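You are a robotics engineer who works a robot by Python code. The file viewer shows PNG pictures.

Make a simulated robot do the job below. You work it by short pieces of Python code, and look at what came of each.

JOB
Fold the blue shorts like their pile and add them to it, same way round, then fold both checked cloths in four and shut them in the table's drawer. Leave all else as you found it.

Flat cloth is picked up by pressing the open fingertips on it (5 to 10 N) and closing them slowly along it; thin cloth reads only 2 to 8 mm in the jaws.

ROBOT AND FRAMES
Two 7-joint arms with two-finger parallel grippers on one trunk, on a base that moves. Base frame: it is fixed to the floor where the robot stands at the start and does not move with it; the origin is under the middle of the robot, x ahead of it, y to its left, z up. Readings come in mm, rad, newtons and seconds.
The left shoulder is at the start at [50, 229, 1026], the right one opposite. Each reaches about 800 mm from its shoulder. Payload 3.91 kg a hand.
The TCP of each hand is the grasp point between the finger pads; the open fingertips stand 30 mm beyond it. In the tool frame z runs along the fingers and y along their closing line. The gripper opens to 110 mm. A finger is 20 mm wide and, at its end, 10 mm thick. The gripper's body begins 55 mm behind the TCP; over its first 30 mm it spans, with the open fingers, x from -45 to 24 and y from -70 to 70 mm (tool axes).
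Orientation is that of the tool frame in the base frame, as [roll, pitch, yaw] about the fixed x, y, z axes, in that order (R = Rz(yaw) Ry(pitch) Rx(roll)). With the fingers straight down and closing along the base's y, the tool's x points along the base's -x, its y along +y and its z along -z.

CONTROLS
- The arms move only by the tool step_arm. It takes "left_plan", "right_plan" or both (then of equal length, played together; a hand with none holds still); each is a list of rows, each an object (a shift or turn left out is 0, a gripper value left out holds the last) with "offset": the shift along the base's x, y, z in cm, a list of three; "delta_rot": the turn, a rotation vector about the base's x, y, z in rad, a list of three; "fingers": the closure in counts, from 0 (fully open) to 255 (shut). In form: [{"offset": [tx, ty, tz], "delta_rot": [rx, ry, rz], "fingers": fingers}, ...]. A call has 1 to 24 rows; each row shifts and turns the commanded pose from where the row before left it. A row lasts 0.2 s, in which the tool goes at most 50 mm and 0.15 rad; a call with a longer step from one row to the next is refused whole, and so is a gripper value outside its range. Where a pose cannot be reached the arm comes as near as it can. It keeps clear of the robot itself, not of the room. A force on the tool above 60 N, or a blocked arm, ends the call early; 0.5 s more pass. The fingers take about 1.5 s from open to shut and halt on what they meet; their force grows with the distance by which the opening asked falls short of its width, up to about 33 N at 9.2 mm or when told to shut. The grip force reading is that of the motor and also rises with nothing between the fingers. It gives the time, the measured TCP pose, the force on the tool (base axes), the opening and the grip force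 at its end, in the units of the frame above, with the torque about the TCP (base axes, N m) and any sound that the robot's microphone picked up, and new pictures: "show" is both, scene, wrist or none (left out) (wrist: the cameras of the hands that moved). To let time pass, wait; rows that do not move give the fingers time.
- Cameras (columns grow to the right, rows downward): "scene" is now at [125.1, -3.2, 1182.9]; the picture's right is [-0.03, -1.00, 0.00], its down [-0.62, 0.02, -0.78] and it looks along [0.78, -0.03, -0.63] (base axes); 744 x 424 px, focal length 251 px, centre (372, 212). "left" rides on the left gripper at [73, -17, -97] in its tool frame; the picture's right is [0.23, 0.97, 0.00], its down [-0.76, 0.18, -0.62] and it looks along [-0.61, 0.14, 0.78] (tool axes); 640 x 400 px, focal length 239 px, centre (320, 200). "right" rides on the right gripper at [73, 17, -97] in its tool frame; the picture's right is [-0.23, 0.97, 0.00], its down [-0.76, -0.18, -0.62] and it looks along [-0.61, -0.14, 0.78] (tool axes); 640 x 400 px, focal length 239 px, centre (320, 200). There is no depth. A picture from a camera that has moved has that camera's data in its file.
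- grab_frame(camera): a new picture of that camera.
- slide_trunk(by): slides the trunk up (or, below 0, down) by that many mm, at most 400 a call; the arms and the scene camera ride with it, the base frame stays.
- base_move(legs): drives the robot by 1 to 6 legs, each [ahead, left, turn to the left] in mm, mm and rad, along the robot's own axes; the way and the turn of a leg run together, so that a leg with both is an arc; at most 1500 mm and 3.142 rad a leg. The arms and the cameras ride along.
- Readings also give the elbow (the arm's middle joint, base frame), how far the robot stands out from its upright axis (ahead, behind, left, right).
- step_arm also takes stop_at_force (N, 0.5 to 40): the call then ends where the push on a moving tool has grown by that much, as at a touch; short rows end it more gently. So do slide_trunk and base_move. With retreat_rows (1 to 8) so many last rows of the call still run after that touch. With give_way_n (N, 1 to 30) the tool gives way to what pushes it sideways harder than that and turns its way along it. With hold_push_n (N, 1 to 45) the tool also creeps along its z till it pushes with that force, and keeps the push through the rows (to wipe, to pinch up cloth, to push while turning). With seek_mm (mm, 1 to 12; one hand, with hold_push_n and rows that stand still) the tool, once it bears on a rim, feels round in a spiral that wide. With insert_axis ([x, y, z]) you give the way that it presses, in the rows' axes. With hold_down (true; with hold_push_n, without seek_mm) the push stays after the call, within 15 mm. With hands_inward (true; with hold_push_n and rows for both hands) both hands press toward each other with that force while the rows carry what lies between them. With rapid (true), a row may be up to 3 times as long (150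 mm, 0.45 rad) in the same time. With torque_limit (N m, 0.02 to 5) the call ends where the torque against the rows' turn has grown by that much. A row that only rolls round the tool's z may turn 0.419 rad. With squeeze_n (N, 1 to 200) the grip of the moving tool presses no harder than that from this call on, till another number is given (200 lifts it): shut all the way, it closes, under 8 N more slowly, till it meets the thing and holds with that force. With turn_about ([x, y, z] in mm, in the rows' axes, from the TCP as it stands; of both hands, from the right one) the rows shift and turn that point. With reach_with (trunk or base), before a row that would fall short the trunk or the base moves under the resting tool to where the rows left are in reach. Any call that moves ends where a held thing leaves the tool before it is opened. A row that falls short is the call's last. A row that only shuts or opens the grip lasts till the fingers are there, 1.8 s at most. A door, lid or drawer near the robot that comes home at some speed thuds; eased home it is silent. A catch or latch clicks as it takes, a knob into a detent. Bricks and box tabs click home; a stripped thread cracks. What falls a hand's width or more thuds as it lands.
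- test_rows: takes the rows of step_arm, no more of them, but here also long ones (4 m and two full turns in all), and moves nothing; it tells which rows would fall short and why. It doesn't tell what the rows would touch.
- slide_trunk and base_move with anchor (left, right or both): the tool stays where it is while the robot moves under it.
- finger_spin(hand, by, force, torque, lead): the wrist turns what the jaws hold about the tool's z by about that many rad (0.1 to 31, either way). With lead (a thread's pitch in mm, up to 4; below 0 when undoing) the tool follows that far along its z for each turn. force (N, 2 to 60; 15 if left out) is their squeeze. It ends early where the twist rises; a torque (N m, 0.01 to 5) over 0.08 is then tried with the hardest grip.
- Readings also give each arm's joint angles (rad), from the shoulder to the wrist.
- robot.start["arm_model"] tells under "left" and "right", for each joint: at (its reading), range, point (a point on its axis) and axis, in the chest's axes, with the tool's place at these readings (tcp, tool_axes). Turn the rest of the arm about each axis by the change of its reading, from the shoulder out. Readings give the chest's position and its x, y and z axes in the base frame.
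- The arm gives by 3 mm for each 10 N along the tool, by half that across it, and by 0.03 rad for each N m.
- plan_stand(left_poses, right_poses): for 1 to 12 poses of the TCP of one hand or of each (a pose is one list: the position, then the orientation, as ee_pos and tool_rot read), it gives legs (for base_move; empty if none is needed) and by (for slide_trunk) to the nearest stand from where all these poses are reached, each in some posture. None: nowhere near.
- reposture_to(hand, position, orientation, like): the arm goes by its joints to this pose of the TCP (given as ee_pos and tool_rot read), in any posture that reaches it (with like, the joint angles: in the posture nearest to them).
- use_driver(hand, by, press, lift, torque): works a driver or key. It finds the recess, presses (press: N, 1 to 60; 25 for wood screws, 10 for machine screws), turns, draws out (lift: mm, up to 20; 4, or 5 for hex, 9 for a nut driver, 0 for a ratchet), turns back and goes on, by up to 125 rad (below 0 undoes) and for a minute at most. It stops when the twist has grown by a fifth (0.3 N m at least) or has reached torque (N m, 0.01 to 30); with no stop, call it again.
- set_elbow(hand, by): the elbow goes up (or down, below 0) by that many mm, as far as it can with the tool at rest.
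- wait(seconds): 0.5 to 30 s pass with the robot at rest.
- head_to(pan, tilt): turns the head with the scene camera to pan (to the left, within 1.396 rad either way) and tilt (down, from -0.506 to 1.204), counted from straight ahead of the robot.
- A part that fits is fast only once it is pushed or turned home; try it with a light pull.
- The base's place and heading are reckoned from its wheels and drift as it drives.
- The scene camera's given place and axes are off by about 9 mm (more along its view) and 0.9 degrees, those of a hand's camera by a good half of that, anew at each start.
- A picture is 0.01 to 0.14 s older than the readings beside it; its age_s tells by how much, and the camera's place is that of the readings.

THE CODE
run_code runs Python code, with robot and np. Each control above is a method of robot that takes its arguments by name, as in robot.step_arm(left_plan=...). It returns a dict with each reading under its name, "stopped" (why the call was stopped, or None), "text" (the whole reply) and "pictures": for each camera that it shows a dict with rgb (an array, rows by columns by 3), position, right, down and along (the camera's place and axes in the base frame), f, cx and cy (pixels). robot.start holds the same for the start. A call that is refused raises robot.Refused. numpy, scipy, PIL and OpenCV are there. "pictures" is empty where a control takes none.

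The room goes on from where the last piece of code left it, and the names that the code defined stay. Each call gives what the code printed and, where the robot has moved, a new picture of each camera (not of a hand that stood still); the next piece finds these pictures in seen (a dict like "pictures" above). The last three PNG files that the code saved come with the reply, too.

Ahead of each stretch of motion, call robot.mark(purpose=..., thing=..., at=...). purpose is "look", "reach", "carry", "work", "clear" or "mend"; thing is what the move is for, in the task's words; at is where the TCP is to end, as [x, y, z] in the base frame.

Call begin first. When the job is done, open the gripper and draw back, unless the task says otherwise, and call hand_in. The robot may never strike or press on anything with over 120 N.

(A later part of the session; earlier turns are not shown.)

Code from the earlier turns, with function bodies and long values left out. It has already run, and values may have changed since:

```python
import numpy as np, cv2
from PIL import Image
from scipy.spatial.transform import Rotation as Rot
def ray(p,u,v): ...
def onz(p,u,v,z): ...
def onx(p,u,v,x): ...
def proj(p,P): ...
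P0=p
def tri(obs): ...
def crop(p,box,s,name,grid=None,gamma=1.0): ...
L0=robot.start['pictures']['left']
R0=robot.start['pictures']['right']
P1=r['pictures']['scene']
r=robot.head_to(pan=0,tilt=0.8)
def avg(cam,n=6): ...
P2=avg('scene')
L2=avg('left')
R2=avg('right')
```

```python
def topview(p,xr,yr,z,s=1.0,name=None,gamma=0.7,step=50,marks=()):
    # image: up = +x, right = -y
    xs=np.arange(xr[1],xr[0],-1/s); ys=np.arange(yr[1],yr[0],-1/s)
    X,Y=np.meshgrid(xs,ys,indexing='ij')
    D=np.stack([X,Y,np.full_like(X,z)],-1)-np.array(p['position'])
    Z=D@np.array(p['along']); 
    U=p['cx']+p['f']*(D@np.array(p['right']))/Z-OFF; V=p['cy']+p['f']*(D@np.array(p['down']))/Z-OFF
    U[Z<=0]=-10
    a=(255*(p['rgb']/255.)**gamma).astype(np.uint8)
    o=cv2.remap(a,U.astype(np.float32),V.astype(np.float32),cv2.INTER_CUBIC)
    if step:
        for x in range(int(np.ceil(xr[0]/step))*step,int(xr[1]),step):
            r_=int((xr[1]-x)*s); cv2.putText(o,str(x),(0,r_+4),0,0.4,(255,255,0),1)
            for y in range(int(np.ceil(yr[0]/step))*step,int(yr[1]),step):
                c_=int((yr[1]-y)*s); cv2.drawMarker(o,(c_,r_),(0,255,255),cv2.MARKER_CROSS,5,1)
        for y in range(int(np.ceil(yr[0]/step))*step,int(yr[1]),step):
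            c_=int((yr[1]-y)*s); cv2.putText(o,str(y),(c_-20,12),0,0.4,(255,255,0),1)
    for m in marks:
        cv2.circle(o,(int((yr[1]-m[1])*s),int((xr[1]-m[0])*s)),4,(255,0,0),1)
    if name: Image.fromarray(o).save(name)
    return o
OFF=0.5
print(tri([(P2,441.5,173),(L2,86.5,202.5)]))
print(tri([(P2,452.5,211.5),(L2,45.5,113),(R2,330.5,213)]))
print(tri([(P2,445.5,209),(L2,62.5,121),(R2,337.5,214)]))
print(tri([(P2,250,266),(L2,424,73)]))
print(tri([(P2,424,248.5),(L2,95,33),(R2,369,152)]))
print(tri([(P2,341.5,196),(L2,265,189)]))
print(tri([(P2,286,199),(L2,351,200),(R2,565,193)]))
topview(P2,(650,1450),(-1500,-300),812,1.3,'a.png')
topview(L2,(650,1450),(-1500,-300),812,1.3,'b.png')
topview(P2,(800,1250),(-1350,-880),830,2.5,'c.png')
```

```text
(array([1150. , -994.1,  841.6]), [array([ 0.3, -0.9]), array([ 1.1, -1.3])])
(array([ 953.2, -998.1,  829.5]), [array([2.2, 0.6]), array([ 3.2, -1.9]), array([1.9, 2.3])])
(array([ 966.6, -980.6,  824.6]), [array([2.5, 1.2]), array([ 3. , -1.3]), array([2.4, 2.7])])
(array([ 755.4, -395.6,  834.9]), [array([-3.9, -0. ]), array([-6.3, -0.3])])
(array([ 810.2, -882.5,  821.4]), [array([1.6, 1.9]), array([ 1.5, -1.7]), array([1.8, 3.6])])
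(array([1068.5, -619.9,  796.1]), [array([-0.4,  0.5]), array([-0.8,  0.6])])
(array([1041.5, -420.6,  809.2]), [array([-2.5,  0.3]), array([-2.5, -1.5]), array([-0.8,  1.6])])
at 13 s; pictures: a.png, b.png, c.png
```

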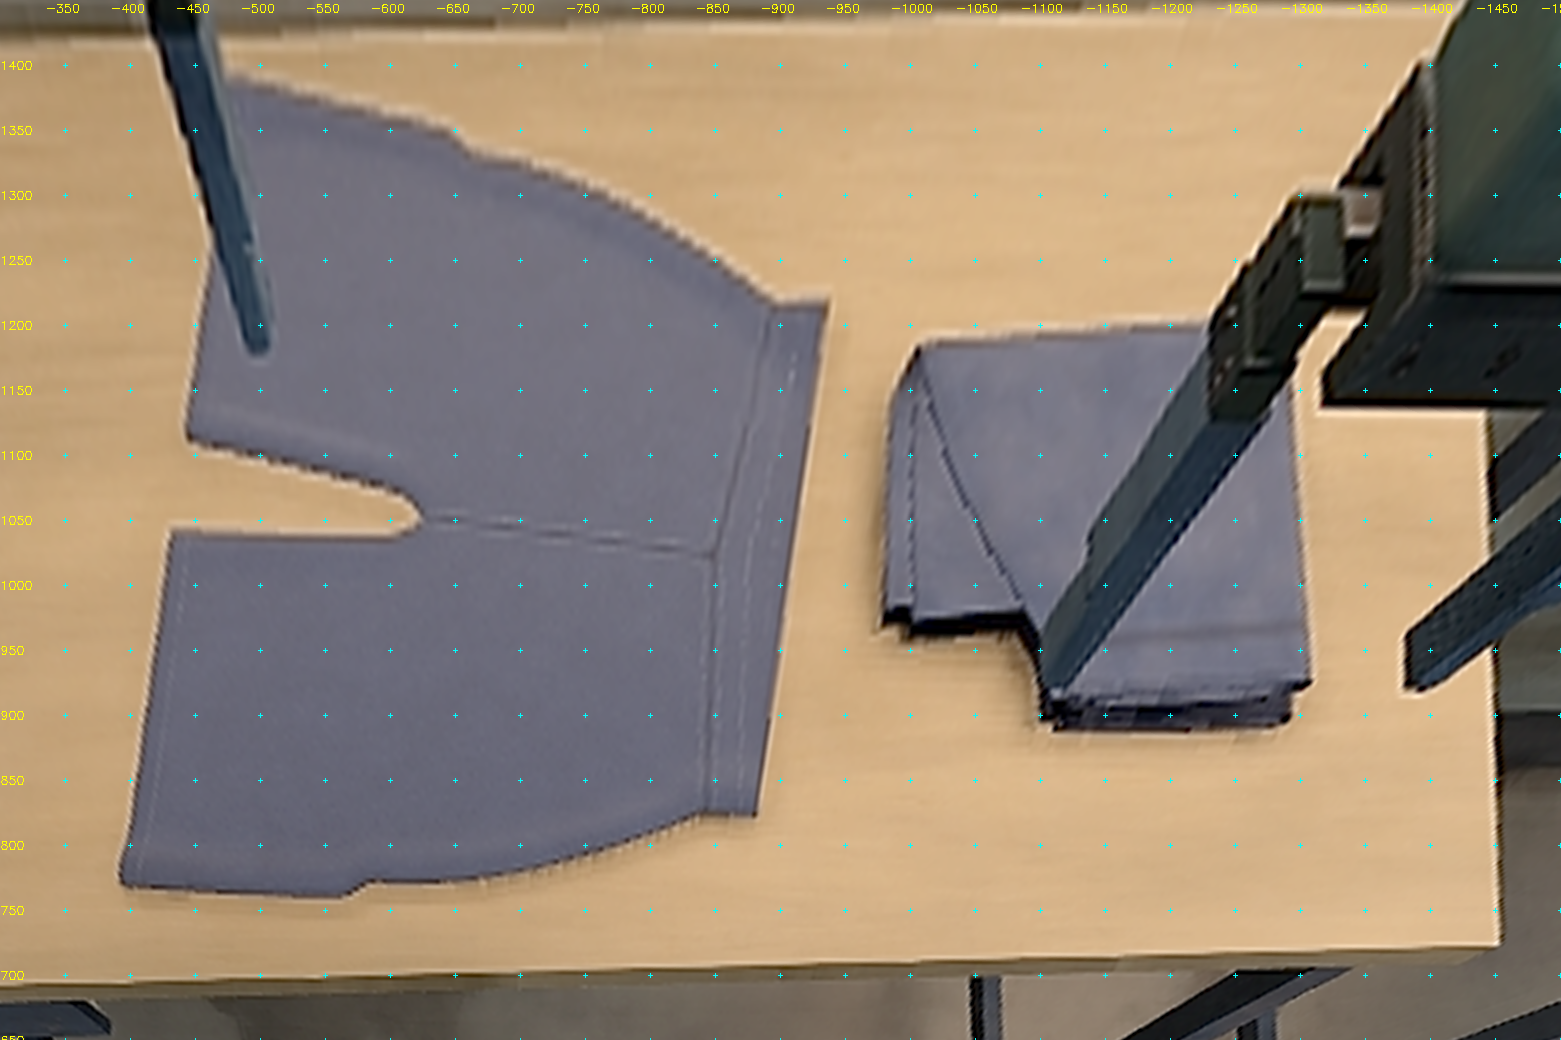

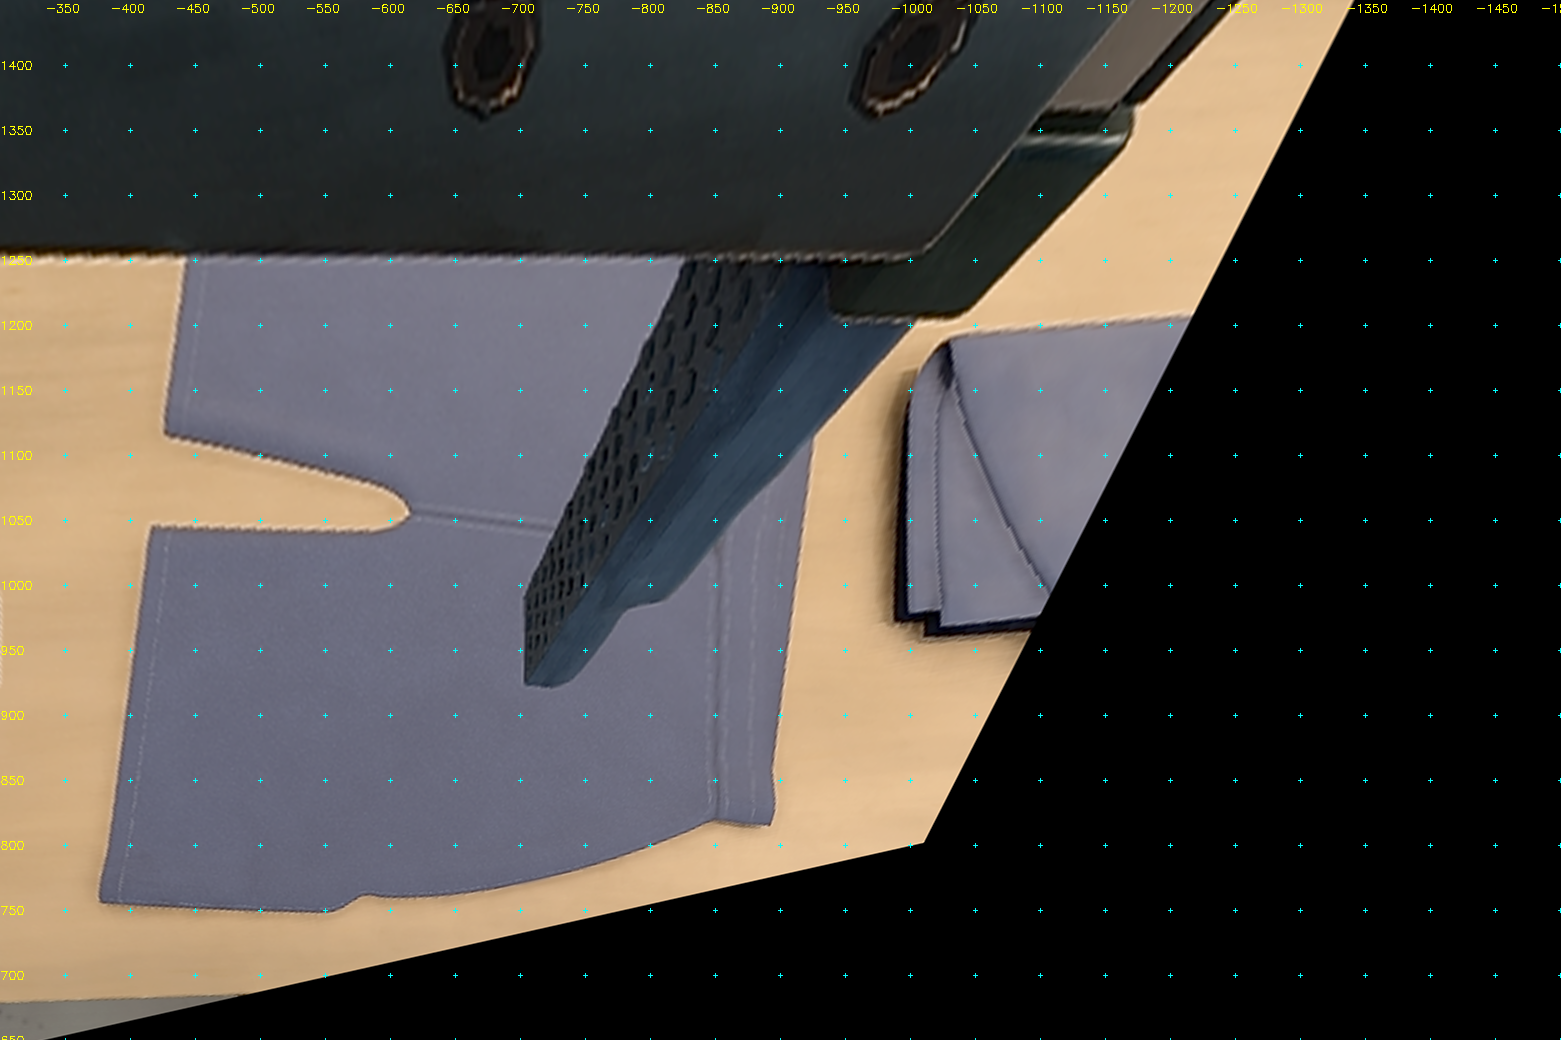

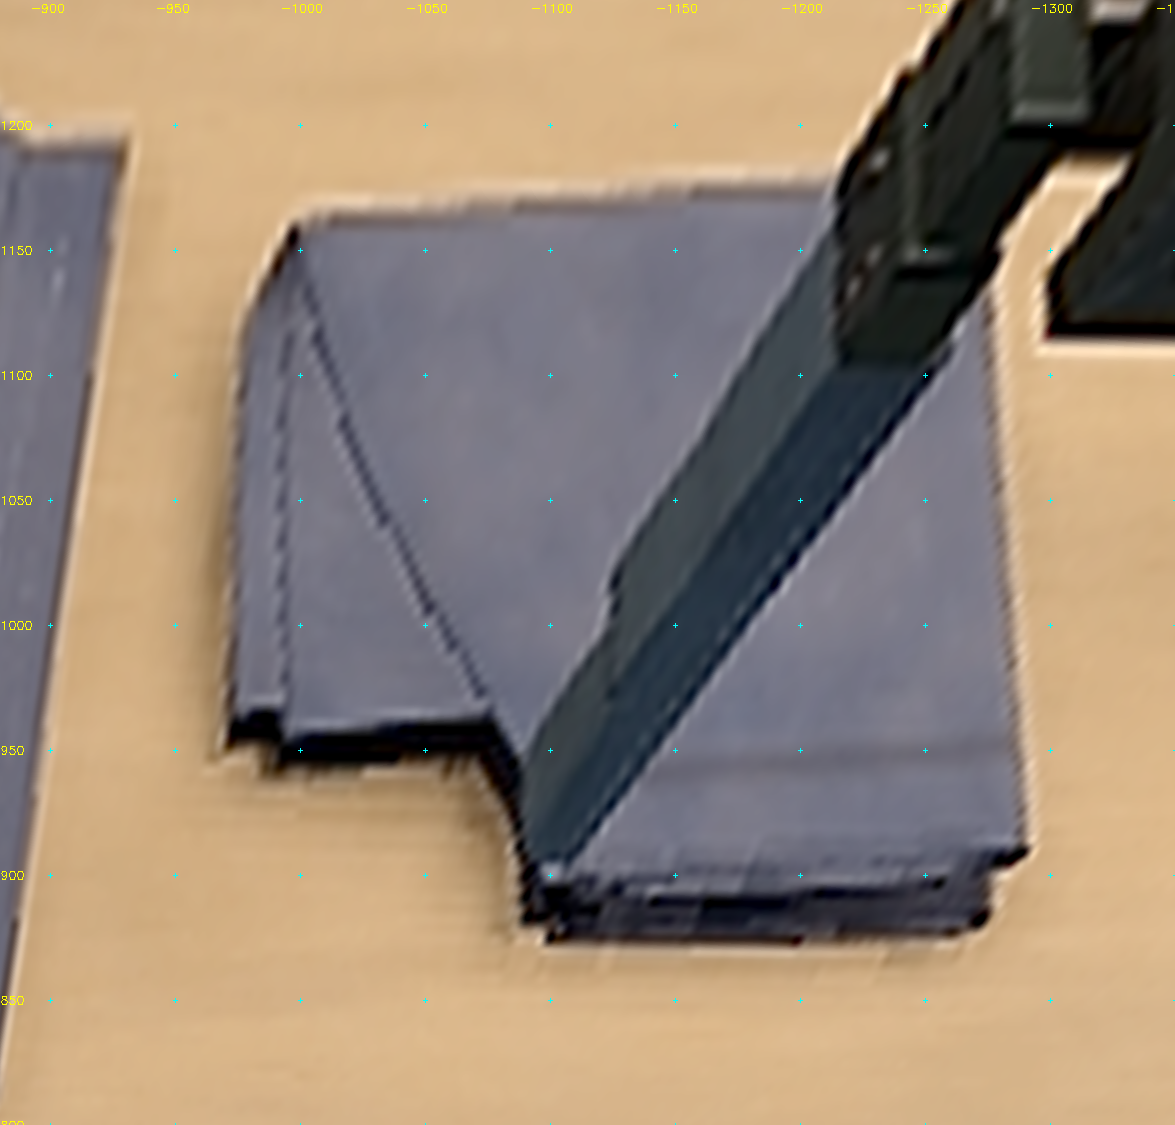

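```python
def tochest(p,pos,ax):
    A=np.array(ax); q=dict(p)
    q['position']=A@(np.array(p['position'])-np.array(pos))
    for k in('right','down','along'): q[k]=A@np.array(p[k])
    return q
c0=tochest(P0,[0.1,0,1026.3],np.eye(3)); c2=tochest(P2,r['chest position'],r['chest axes']); c1=tochest(P1,[0.1,0,1026.3],np.eye(3))
print(c0['position'],c1['position'],c2['position'])
print(tri([(c0,363,378),(c2,373,317)]))
crop(P0,(280,360,460,424),6,'a.png',10,0.6)
crop(P2,(280,300,460,424),6,'b.png',10,0.6)
crop(L2,(80,20,440,270),4,'c.png',20,0.8)
```

```text
[125.   -3.2 156.6] [ 91.9 -70.9 154.2] [118.7  -0.1 144.8]
(array([174.3,  -0.3,   3.1]), [array([0.5, 0.2]), array([-0.5, -0.2])])
at 13 s; pictures: a.png, b.png, c.png
```

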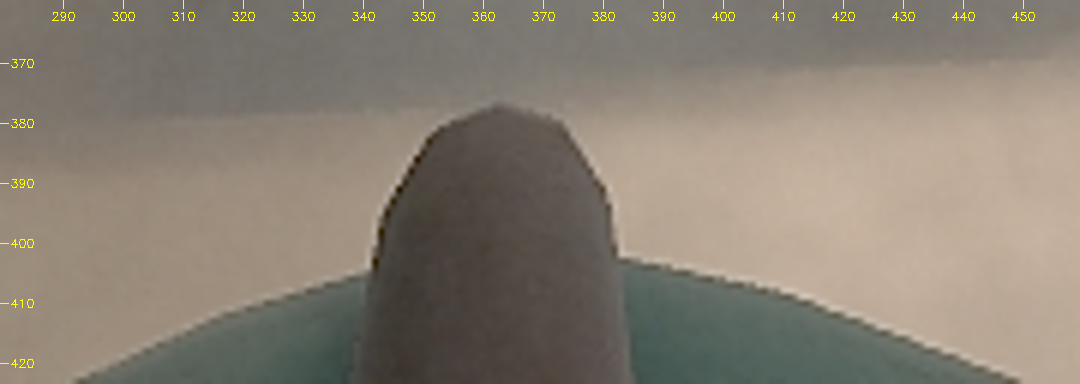

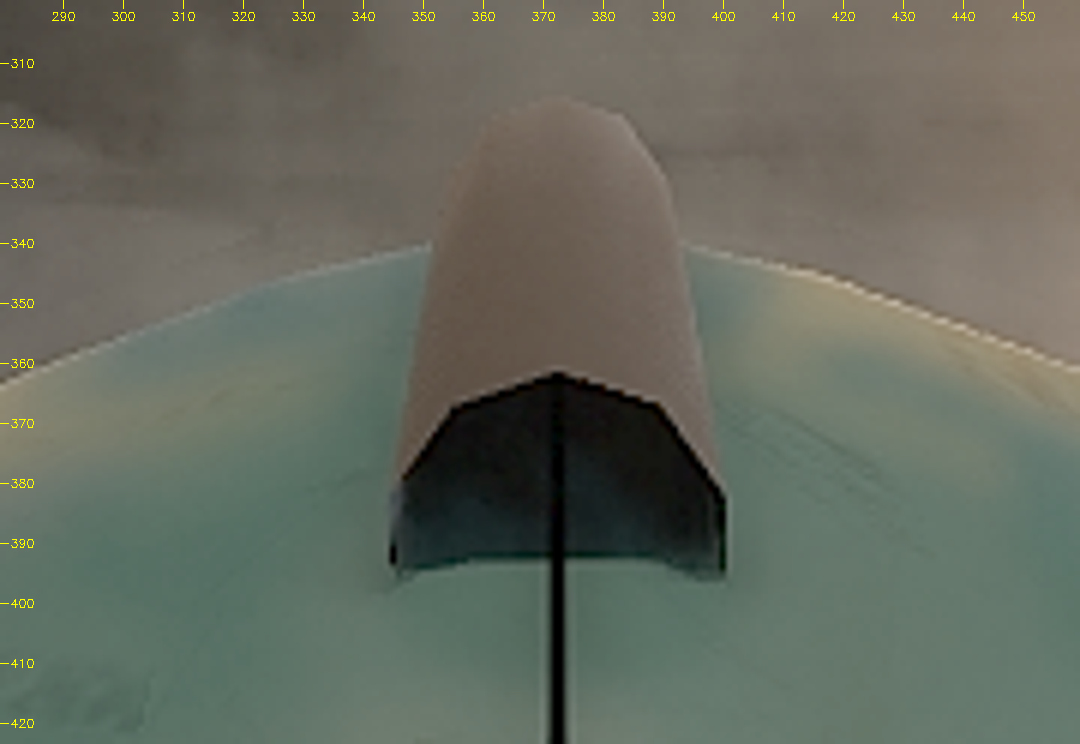

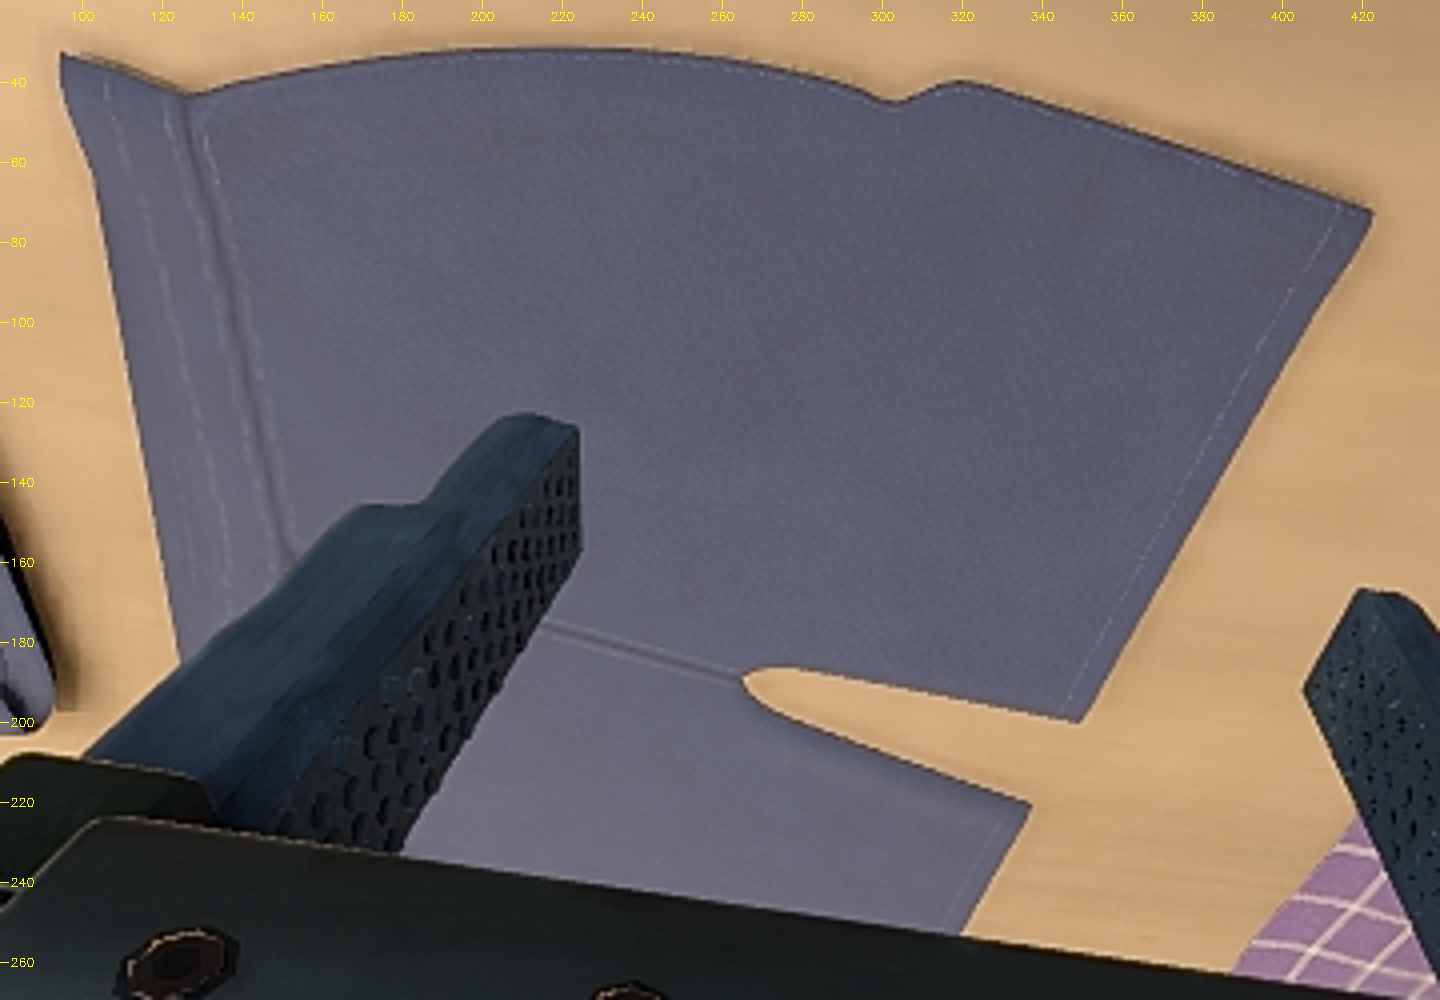

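```python
def ray(p,u,v):
    d=np.array(p['along'])+np.array(p['right'])*(u+.5-p['cx'])/p['f']+np.array(p['down'])*(v+.5-p['cy'])/p['f']
    return d/np.linalg.norm(d)
def proj(p,P):
    d=np.array(P,float)-np.array(p['position']); z=d@np.array(p['along'])
    return np.stack([p['cx']-.5+p['f']*(d@np.array(p['right']))/z, p['cy']-.5+p['f']*(d@np.array(p['down']))/z],-1)
def patches(items,name,h=12,s=10,cols=6,gamma=0.7):
    out=[]
    for p,u,v in items:
        a=(255*(p['rgb']/255.)**gamma).astype(np.uint8)
        n=2*h*s
        M=np.array([[1/s,0,u-h],[0,1/s,v-h]],float)
        o=cv2.warpAffine(a,M,(n,n),flags=cv2.INTER_CUBIC|cv2.WARP_INVERSE_MAP)
        for k in range(-h,h+1,2):
            cv2.circle(o,(n//2+k*s,n//2),1,(255,255,0),-1);cv2.circle(o,(n//2,n//2+k*s),1,(255,255,0),-1)
        cv2.circle(o,(n//2,n//2),3,(255,0,0),1)
        cv2.putText(o,'%.1f,%.1f'%(u,v),(2,12),0,0.45,(0,255,0),1); cv2.rectangle(o,(0,0),(n-1,n-1),(0,0,0),1)
        out.append(o)
    while len(out)%cols: out.append(np.zeros_like(out[0]))
    Image.fromarray(np.vstack([np.hstack(out[i:i+cols]) for i in range(0,len(out),cols)])).save(name)
F2={
'hemNO':[(P2,249.5,265.5),(L2,422.5,72.5)],
'hemNI':[(P2,286,198.5),(L2,349.5,200),(R2,565,193)],
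'hemFI':[(P2,293.5,185),(L2,337.5,220.5),(R2,548,216)],
'crotch':[(P2,341.5,195.5),(L2,265,189.5)],
'waistN':[(P2,424,248.5),(L2,94.5,32.5),(R2,368.5,152)],
'wbN':[(P2,410,248),(L2,126,44)],
'notch':[(P2,318,265),(L2,303,45.5),(R2,528,96)],
'redNL':[(P2,75,289.5)],
'redNR':[(P2,196,281),(L2,513,59)],
'redFR':[(P2,233,203.5),(L2,441,180)],
'redFL':[(P2,144,207),(L2,540,220)],
'purNL':[(P2,151.5,195),(L2,528,237)],
'purNR':[(P2,235,195),(L2,419,225),(R2,640,197)],
'tabR':[(P2,644,277),(R2,111,168)],
}
patches([o for k in F2 for o in F2[k]],'a.png')
S2=r
crop(P2,(215,90,335,185),8,'b.png',10,0.5)
crop(P2,(475,140,635,235),8,'c.png',10,0.5)
```

```text
at 13 s; pictures: a.png, b.png, c.png
```

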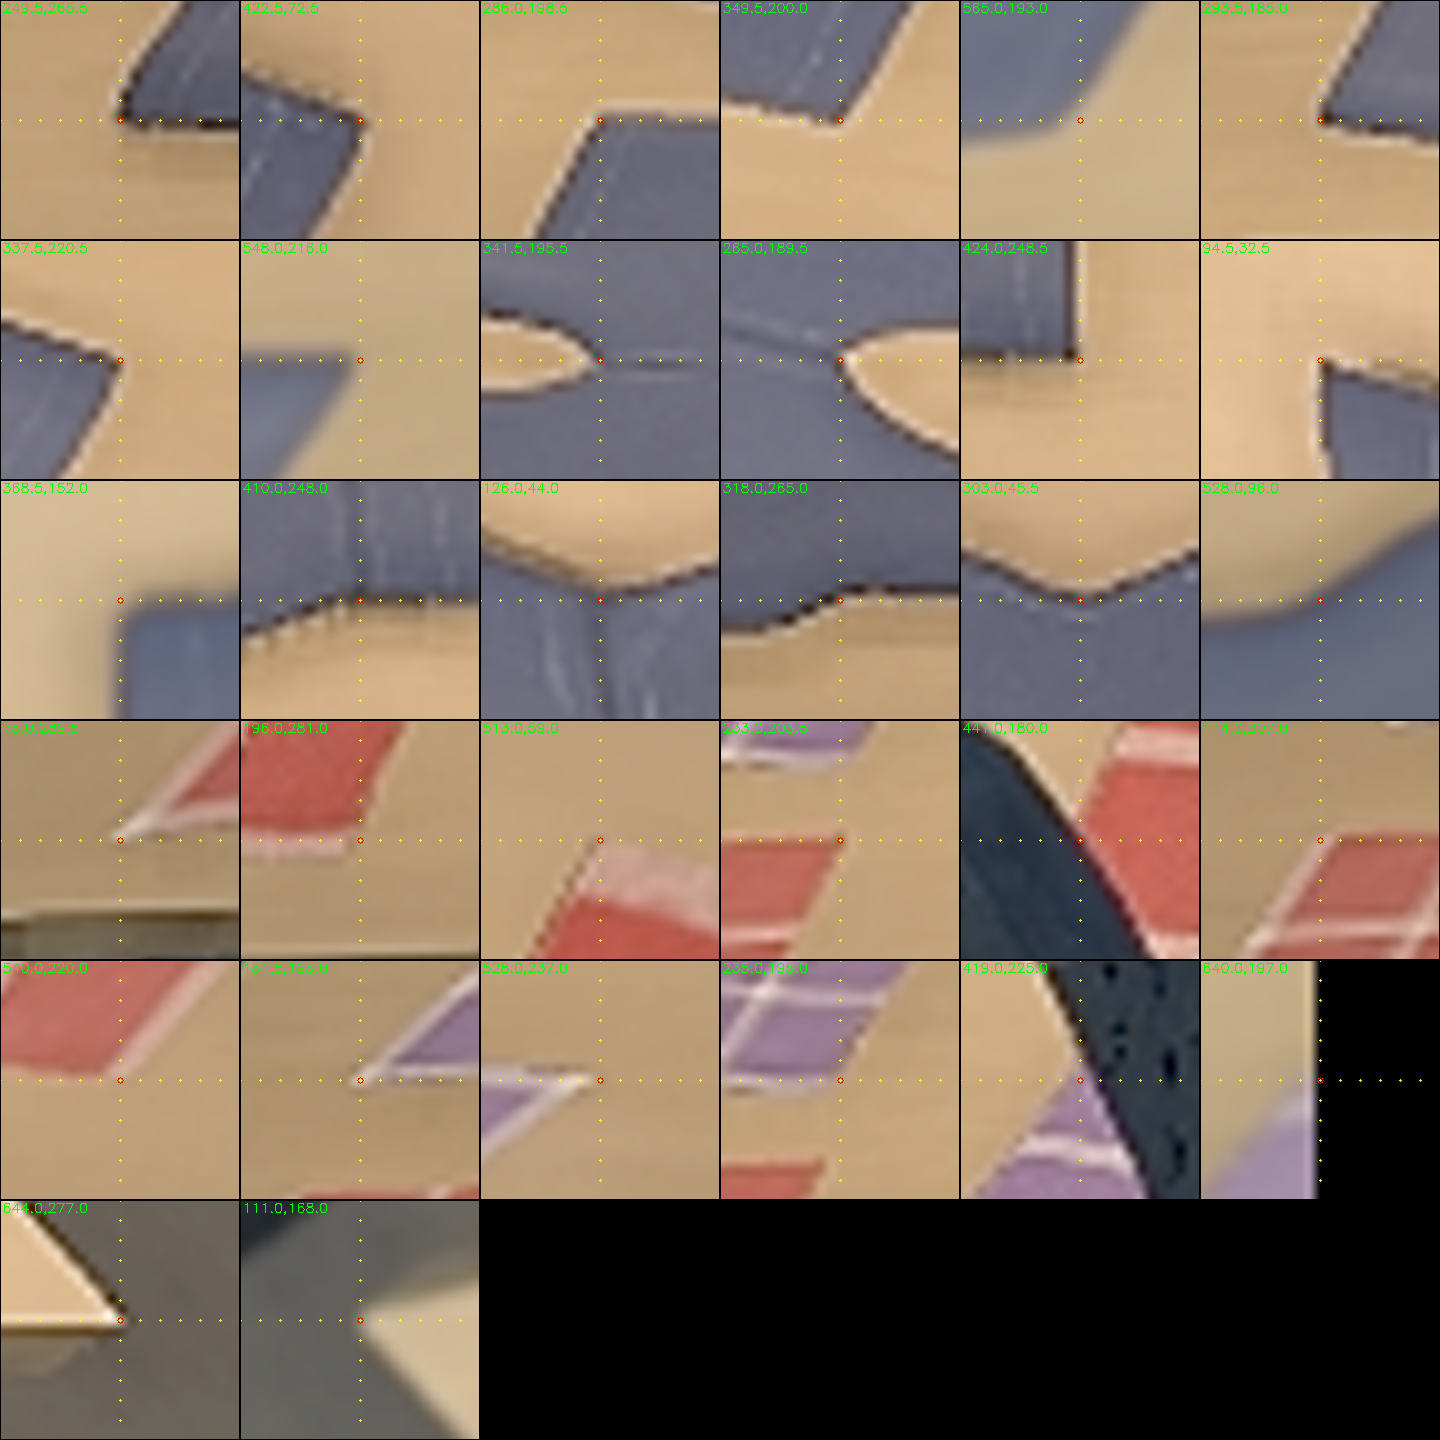

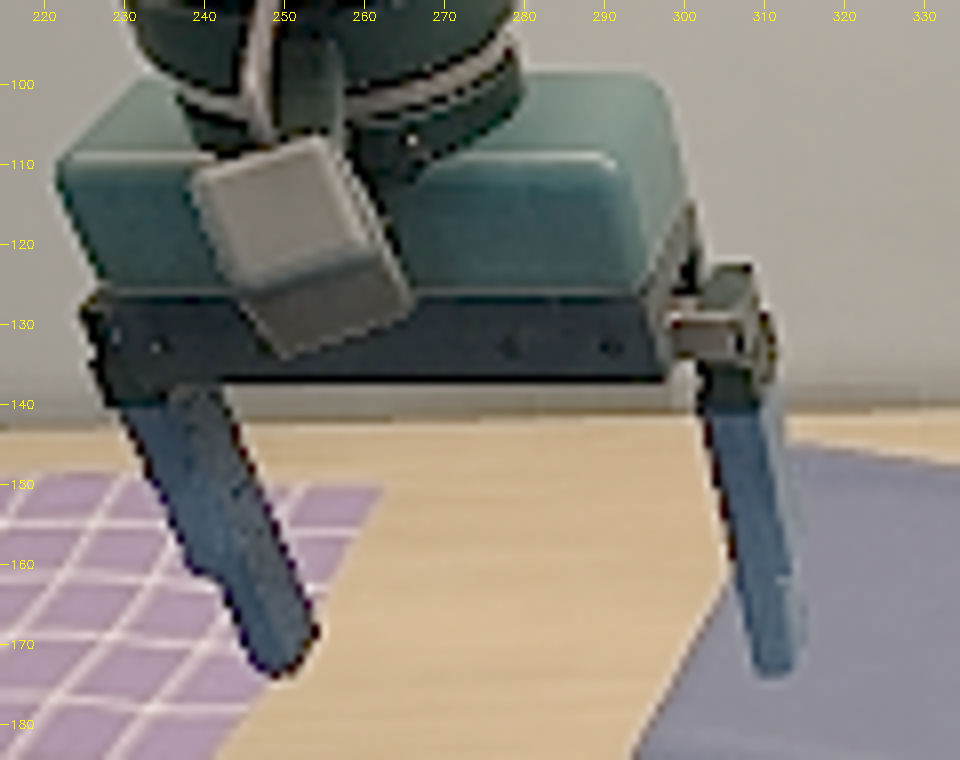

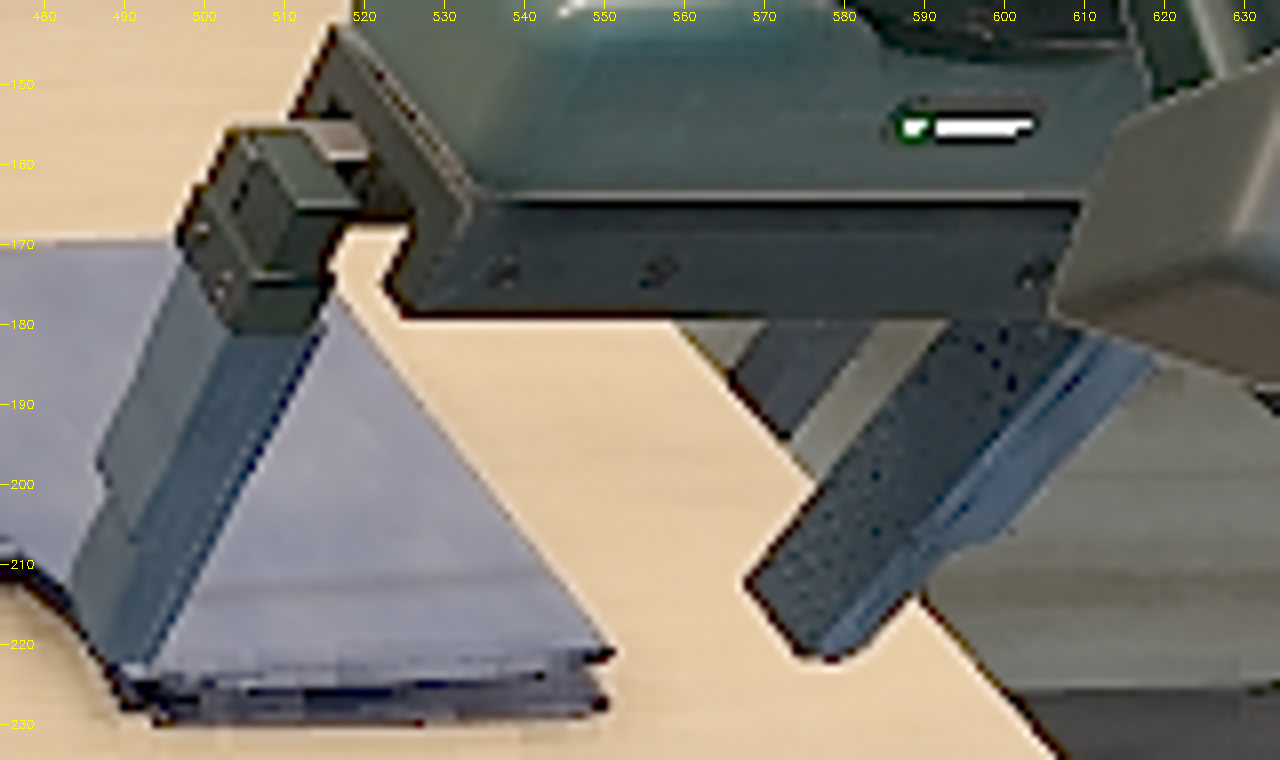

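```python
from scipy.optimize import least_squares
def Rm(rpy): return Rot.from_euler('xyz',rpy).as_matrix()
def toolpt(S,h,q): return np.array(S[h+'_ee_pos'])+Rm(S[h+'_tool_rot'])@np.array(q,float)
for h,p in(('left',L2),('right',R2)):
    for sx in(10,-10):
        for sy in (-55,55):
            X=toolpt(S2,h,[sx,sy,30]); print(h,sx,sy,proj(p,X),proj(P2,X))
patches([(L2,224,126.5),(L2,419.5,167),(L2,225,156.5),(L2,405,192),(R2,213.5,170),(R2,414,127),(R2,226.5,193),(R2,400,156)],'a.png',cols=4,h=16,gamma=0.5)
```

```text
left 10 -55 [230. 130.] [303.3 170.2]
left 10 55 [411.6 168.7] [244.4 170.1]
left -10 -55 [230.  160.9] [305.3 164. ]
left -10 55 [397.9 193.7] [248.  163.8]
right 10 -55 [229.6 170.9] [581.9 223.6]
right 10 55 [412.9 132.2] [498.7 223.3]
right -10 -55 [243.3 195.8] [573.3 212.7]
right -10 55 [412.6 163.1] [493.4 212.5]
at 13 s; pictures: a.png
```

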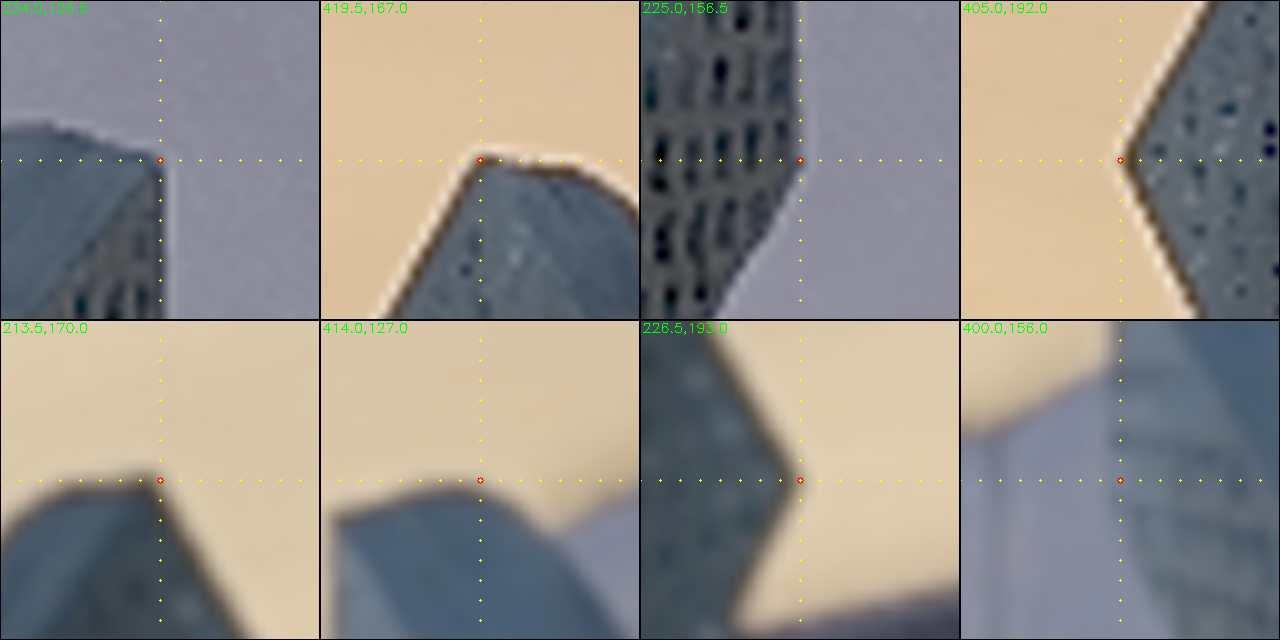

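```python
def corr(p,c):
    # c: dx,dy,dz (camera axes), rx,ry,rz, focal scale
    q=dict(p); B=np.stack([p['right'],p['down'],p['along']],1).astype(float)
    q['position']=np.array(p['position'])+B@c[:3]
    B2=B@Rot.from_rotvec(c[3:6]).as_matrix()
    q['right'],q['down'],q['along']=B2[:,0],B2[:,1],B2[:,2]; q['f']=p['f']*(1+c[6]); return q
for p,n in((P0,'scene'),(P1,'scene'),(P2,'scene'),(L0,'left'),(L2,'left'),(R0,'right'),(R2,'right')): p['cam']=n
FE=[ # (height above table or None, obs)
(None,[(P2,249.2,265.8),(L2,423,72.7)]),
(2,[(P2,285.7,198.2),(L2,349.7,200.2),(R2,563.5,194.3)]),
(2,[(P2,293.3,185.1),(L2,337.6,220.4),(R2,547.3,215.3)]),
(2,[(P2,341.3,195.6),(L2,264.8,189.5)]),
(None,[(P2,423.8,248.5),(L2,94.5,32.5),(R2,368.3,151.8)]),
(2,[(P2,195.3,282.4),(L2,512.7,58.7)]),
(2,[(P2,144,206.4),(L2,539.7,220.2)]),
(2,[(P2,150.8,195.3),(L2,528,236.8)]),
(0,[(P2,644.6,277.6),(R2,110.7,167.7)]),
(None,[(P2,452.5,211.5),(L2,45.5,112.5),(R2,330.5,212.5)]),
(None,[(P2,445.5,209),(L2,62.5,120.5),(R2,337.5,213.5)]),
(None,[(P2,441.5,172.5),(L2,86.5,202.5)]),
(0,[(P0,313.7,191.6),(R0,581.5,261.8)]),
(None,[(P0,315,199.7),(R0,569,249.5),(L0,260,229)]),
(None,[(P0,389,211),(L0,118,185)]),
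(None,[(P0,428.5,210),(L0,25,171)]),
(2,[(P0,350,185.5),(P1,104,249)]),
(0,[(P0,313.7,191.6),(P1,35.5,288)]),
]
KN=[] # known: (pic,u,v,X,sigma_px)
for p,h,L in((L2,'left',[(10,-55,224.3,126.3),(10,55,419.3,166.7),(-10,-55,225.3,156.8),(-10,55,405.3,192)]),(R2,'right',[(10,-55,212.8,169.3),(10,55,399.4,130.5),(-10,-55,226.7,193)])):
    for sx,sy,u,v in L: KN.append((p,u,v,toolpt(S2,h,[sx,sy,30]),1.5))
for h,sx,sy,u,v in(('left',10,55,251,174),('left',-10,55,254.3,168.3),('left',10,-55,309,174),('right',10,-55,574.5,222),('right',-10,-55,567.3,212.3),('right',10,55,493.5,222.5)):
    KN.append((P2,u,v,toolpt(S2,h,[sx,sy,30]),2.5))
CAL={'scene':np.zeros(7),'left':np.zeros(7),'right':np.zeros(7)}
def fit(fs=0.005,zt_prior=(815,30)):
    X0=[tri(o)[0] for _,o in FE]
    def res(x):
        C={'scene':x[0:7],'left':x[7:14],'right':x[14:21]}; zt=x[21]; X=x[22:].reshape(-1,3); R=[]
        cache={}
        def cp(p):
            if id(p) not in cache: cache[id(p)]=corr(p,C[p['cam']])
            return cache[id(p)]
        for (hh,o),Xi in zip(FE,X):
            for p,u,v in o: R+=list((proj(cp(p),Xi)-[u,v])/0.7)
            if hh is not None: R.append((Xi[2]-zt-hh)/2)
        for p,u,v,Xk,s in KN: R+=list((proj(cp(p),Xk)-[u,v])/s)
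        for k,m in(('scene',1),('left',.6),('right',.6)):
            R+=list(C[k]/np.array([5*m,5*m,9*m,.009*m,.009*m,.009*m,fs]))
        R.append((zt-zt_prior[0])/zt_prior[1])
        return np.array(R)
    s=least_squares(res,np.r_[np.zeros(21),815,np.ravel(X0)],x_scale='jac',loss='soft_l1')
    return s
with np.printoptions(precision=4):
  for fs in(0.001,0.02):
    s=fit(fs); print(fs,s.cost,s.x[21]); print(s.x[:21].reshape(3,7)); 
    print(np.round(s.x[22:].reshape(-1,3)))
    print(np.round(s.fun,1))
```

```text
0.001 18.345725090317607 816.8658695228501
[[ -1.2099   0.1039 -16.3965   0.0044  -0.0055   0.0023  -0.0001]
 [ -0.4261  -0.6244   9.7722  -0.0038  -0.0045   0.0067   0.0001]
 [  8.6046  -1.5694   2.6355  -0.0171   0.0032  -0.0027   0.    ]]
[[  763.  -383.   821.]
 [ 1042.  -421.   820.]
 [ 1113.  -432.   819.]
 [ 1053.  -616.   819.]
 [  815.  -878.   822.]
 [  716.  -254.   819.]
 [ 1007.    61.   819.]
 [ 1064.    75.   819.]
 [  718. -1453.   817.]
 [  954.  -991.   835.]
 [  967.  -974.   830.]
 [ 1155.  -994.   840.]
 [  677.   138.   816.]
 [  679.   139.   790.]
 [  697.   -70.   731.]
 [  702.  -189.   727.]
 [  702.    43.   819.]
 [  680.   140.   817.]]
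[-0.5 -0.  -0.3 -0.   0.1 -0.3  0.7  0.1 -0.6 -0.3  0.4  0.1  0.5 -0.4
  0.7  0.3 -0.3 -0.1 -0.7  0.1 -0.4  0.  -0.1  0.4  0.2  0.3 -0.5  0.1
  1.8 -1.1 -0.3 -0.5 -0.2  0.   0.6  0.2  0.4  0.2 -0.1 -0.5  0.  -0.4
 -0.1  0.1 -0.2 -0.2 -0.2 -0.1 -0.   0.2 -0.3  0.1 -0.1  0.   0.   1.1
  0.9  0.   0.2  0.6  0.2 -0.1  0.5 -0.1  0.2  0.3  0.5  0.2  0.4 -0.4
 -0.2 -0.2 -0.  -0.1 -0.  -0.   0.1 -0.4  0.1 -0.2  0.1 -0.5  0.1 -0.2
 -0.6 -0.2  0.3  0.   0.1 -0.5 -0.7  0.3  0.3  0.1  0.1 -0.5  0.4 -0.5
 -0.   1.4 -0.3  0.6 -0.  -0.6 -0.5 -0.6  0.9  0.5  0.  -0.4  0.  -0.6
 -0.5 -0.4  0.2  0.6 -0.1  0.4  0.7  0.4 -0.2  0.  -1.8  0.5 -0.6  0.3
 -0.1 -0.1 -0.2  1.8 -0.7 -0.8  1.2  0.1  2.9 -0.5  0.5 -3.2  0.6 -0.5
  0.   0.1]
0.02 17.69610809171498 815.262543391642
[[ -1.2945  -0.2121 -11.8185   0.0035  -0.005    0.0025  -0.0092]
 [ -0.579   -0.6846   9.4104  -0.0045  -0.0033   0.0068   0.0012]
 [  8.7838  -1.5441   3.12    -0.0168   0.0015  -0.0025  -0.0024]]
[[  764.  -382.   819.]
 [ 1044.  -419.   818.]
 [ 1115.  -431.   817.]
 [ 1055.  -615.   817.]
 [  816.  -879.   820.]
 [  716.  -252.   817.]
 [ 1008.    65.   817.]
 [ 1066.    79.   817.]
 [  717. -1456.   815.]
 [  955.  -993.   832.]
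 [  968.  -975.   828.]
 [ 1159.  -998.   835.]
 [  679.   139.   815.]
 [  679.   139.   789.]
 [  698.   -70.   729.]
 [  704.  -191.   725.]
 [  704.    43.   817.]
 [  682.   140.   815.]]
[-0.4 -0.  -0.2 -0.   0.3 -0.3  0.7  0.1 -0.4 -0.3  0.3  0.2  0.5 -0.4
  0.7  0.4 -0.3 -0.2 -0.7  0.  -0.4  0.  -0.1  0.1  0.1  0.3 -0.6 -0.
  1.9 -1.1 -0.2 -0.5 -0.2  0.1  0.7  0.2  0.5  0.2 -0.1 -0.3  0.  -0.3
 -0.1  0.1 -0.2 -0.1 -0.2 -0.1 -0.  -0.2 -0.3  0.  -0.1 -0.2 -0.   0.7
  0.9 -0.   0.2  0.5  0.2 -0.1  0.7 -0.1  0.3  0.1  0.5  0.1  0.3 -0.2
 -0.1 -0.3 -0.  -0.1 -0.  -0.1  0.1 -0.5  0.1 -0.2  0.1 -0.6  0.1 -0.2
 -0.7 -0.2  0.3  0.   0.1 -0.3 -0.7  0.2  0.3  0.1  0.2 -0.5  0.3 -0.5
  0.   1.4 -0.4  0.5  0.  -0.5 -0.4 -0.7  1.   0.6 -0.1 -0.4 -0.  -0.6
 -0.6 -0.5  0.5  0.6  0.2  0.4  0.9  0.4 -0.3 -0.  -1.3  0.4 -0.6  0.3
 -0.5 -0.2 -0.2  1.7 -0.8 -0.6  1.3  0.1  2.9 -0.5  0.6 -3.1  0.3 -0.5
 -0.1  0. ]
at 13 s; pictures: none, as the robot has not moved
```

```python
s=fit(0.001); CAL={'scene':s.x[0:7],'left':s.x[7:14],'right':s.x[14:21]}; ZT=817.
def C(p,cam=None):
    q=corr(p,CAL[cam or p['cam']]); q['cam']=cam or p['cam']; return q
def pic(cam,n=4):
    q=avg(cam,n); q['cam']=cam; c=C(q); c['raw']=q; return c
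topview(C(P2),(650,1450),(-1000,-300),819,1.6,'a.png')
topview(C(L2),(650,1450),(-1000,-300),819,1.6,'b.png')
for n,uv in dict(hemNO=(249.2,265.8),waistN=(423.8,248.5),waistF=(423,168),hemNI=(285.7,198.2),hemFI=(293.3,185.1),crotch=(341.3,195.6)).items(): print(n,onz(C(P2),*uv,819))
print('hemFO',onz(C(P0),459,107,819), onz(C(P0),475.3,135.3,819),onz(C(P0),471,128,819),onz(C(P0),495,169.5,819))
print('table front',onz(C(P2),32,298,817),onz(C(P2),644.6,277.6,817))
```

```text
hemNO [ 764.4 -382.7  819. ]
waistN [ 817.5 -878.1  819. ]
waistF [1215.4 -936.   819. ]
hemNI [1042.1 -420.2  819. ]
hemFI [1114.7 -432.   819. ]
crotch [1053.1 -617.5  819. ]
hemFO [1411.7 -480.   819. ] [1042.5 -430.4  819. ] [1120.4 -440.5  819. ] [ 773.8 -394.2  819. ]
table front [676.9 141.8 817. ] [  717.3 -1452.6   817. ]
at 13 s; pictures: a.png, b.png
```

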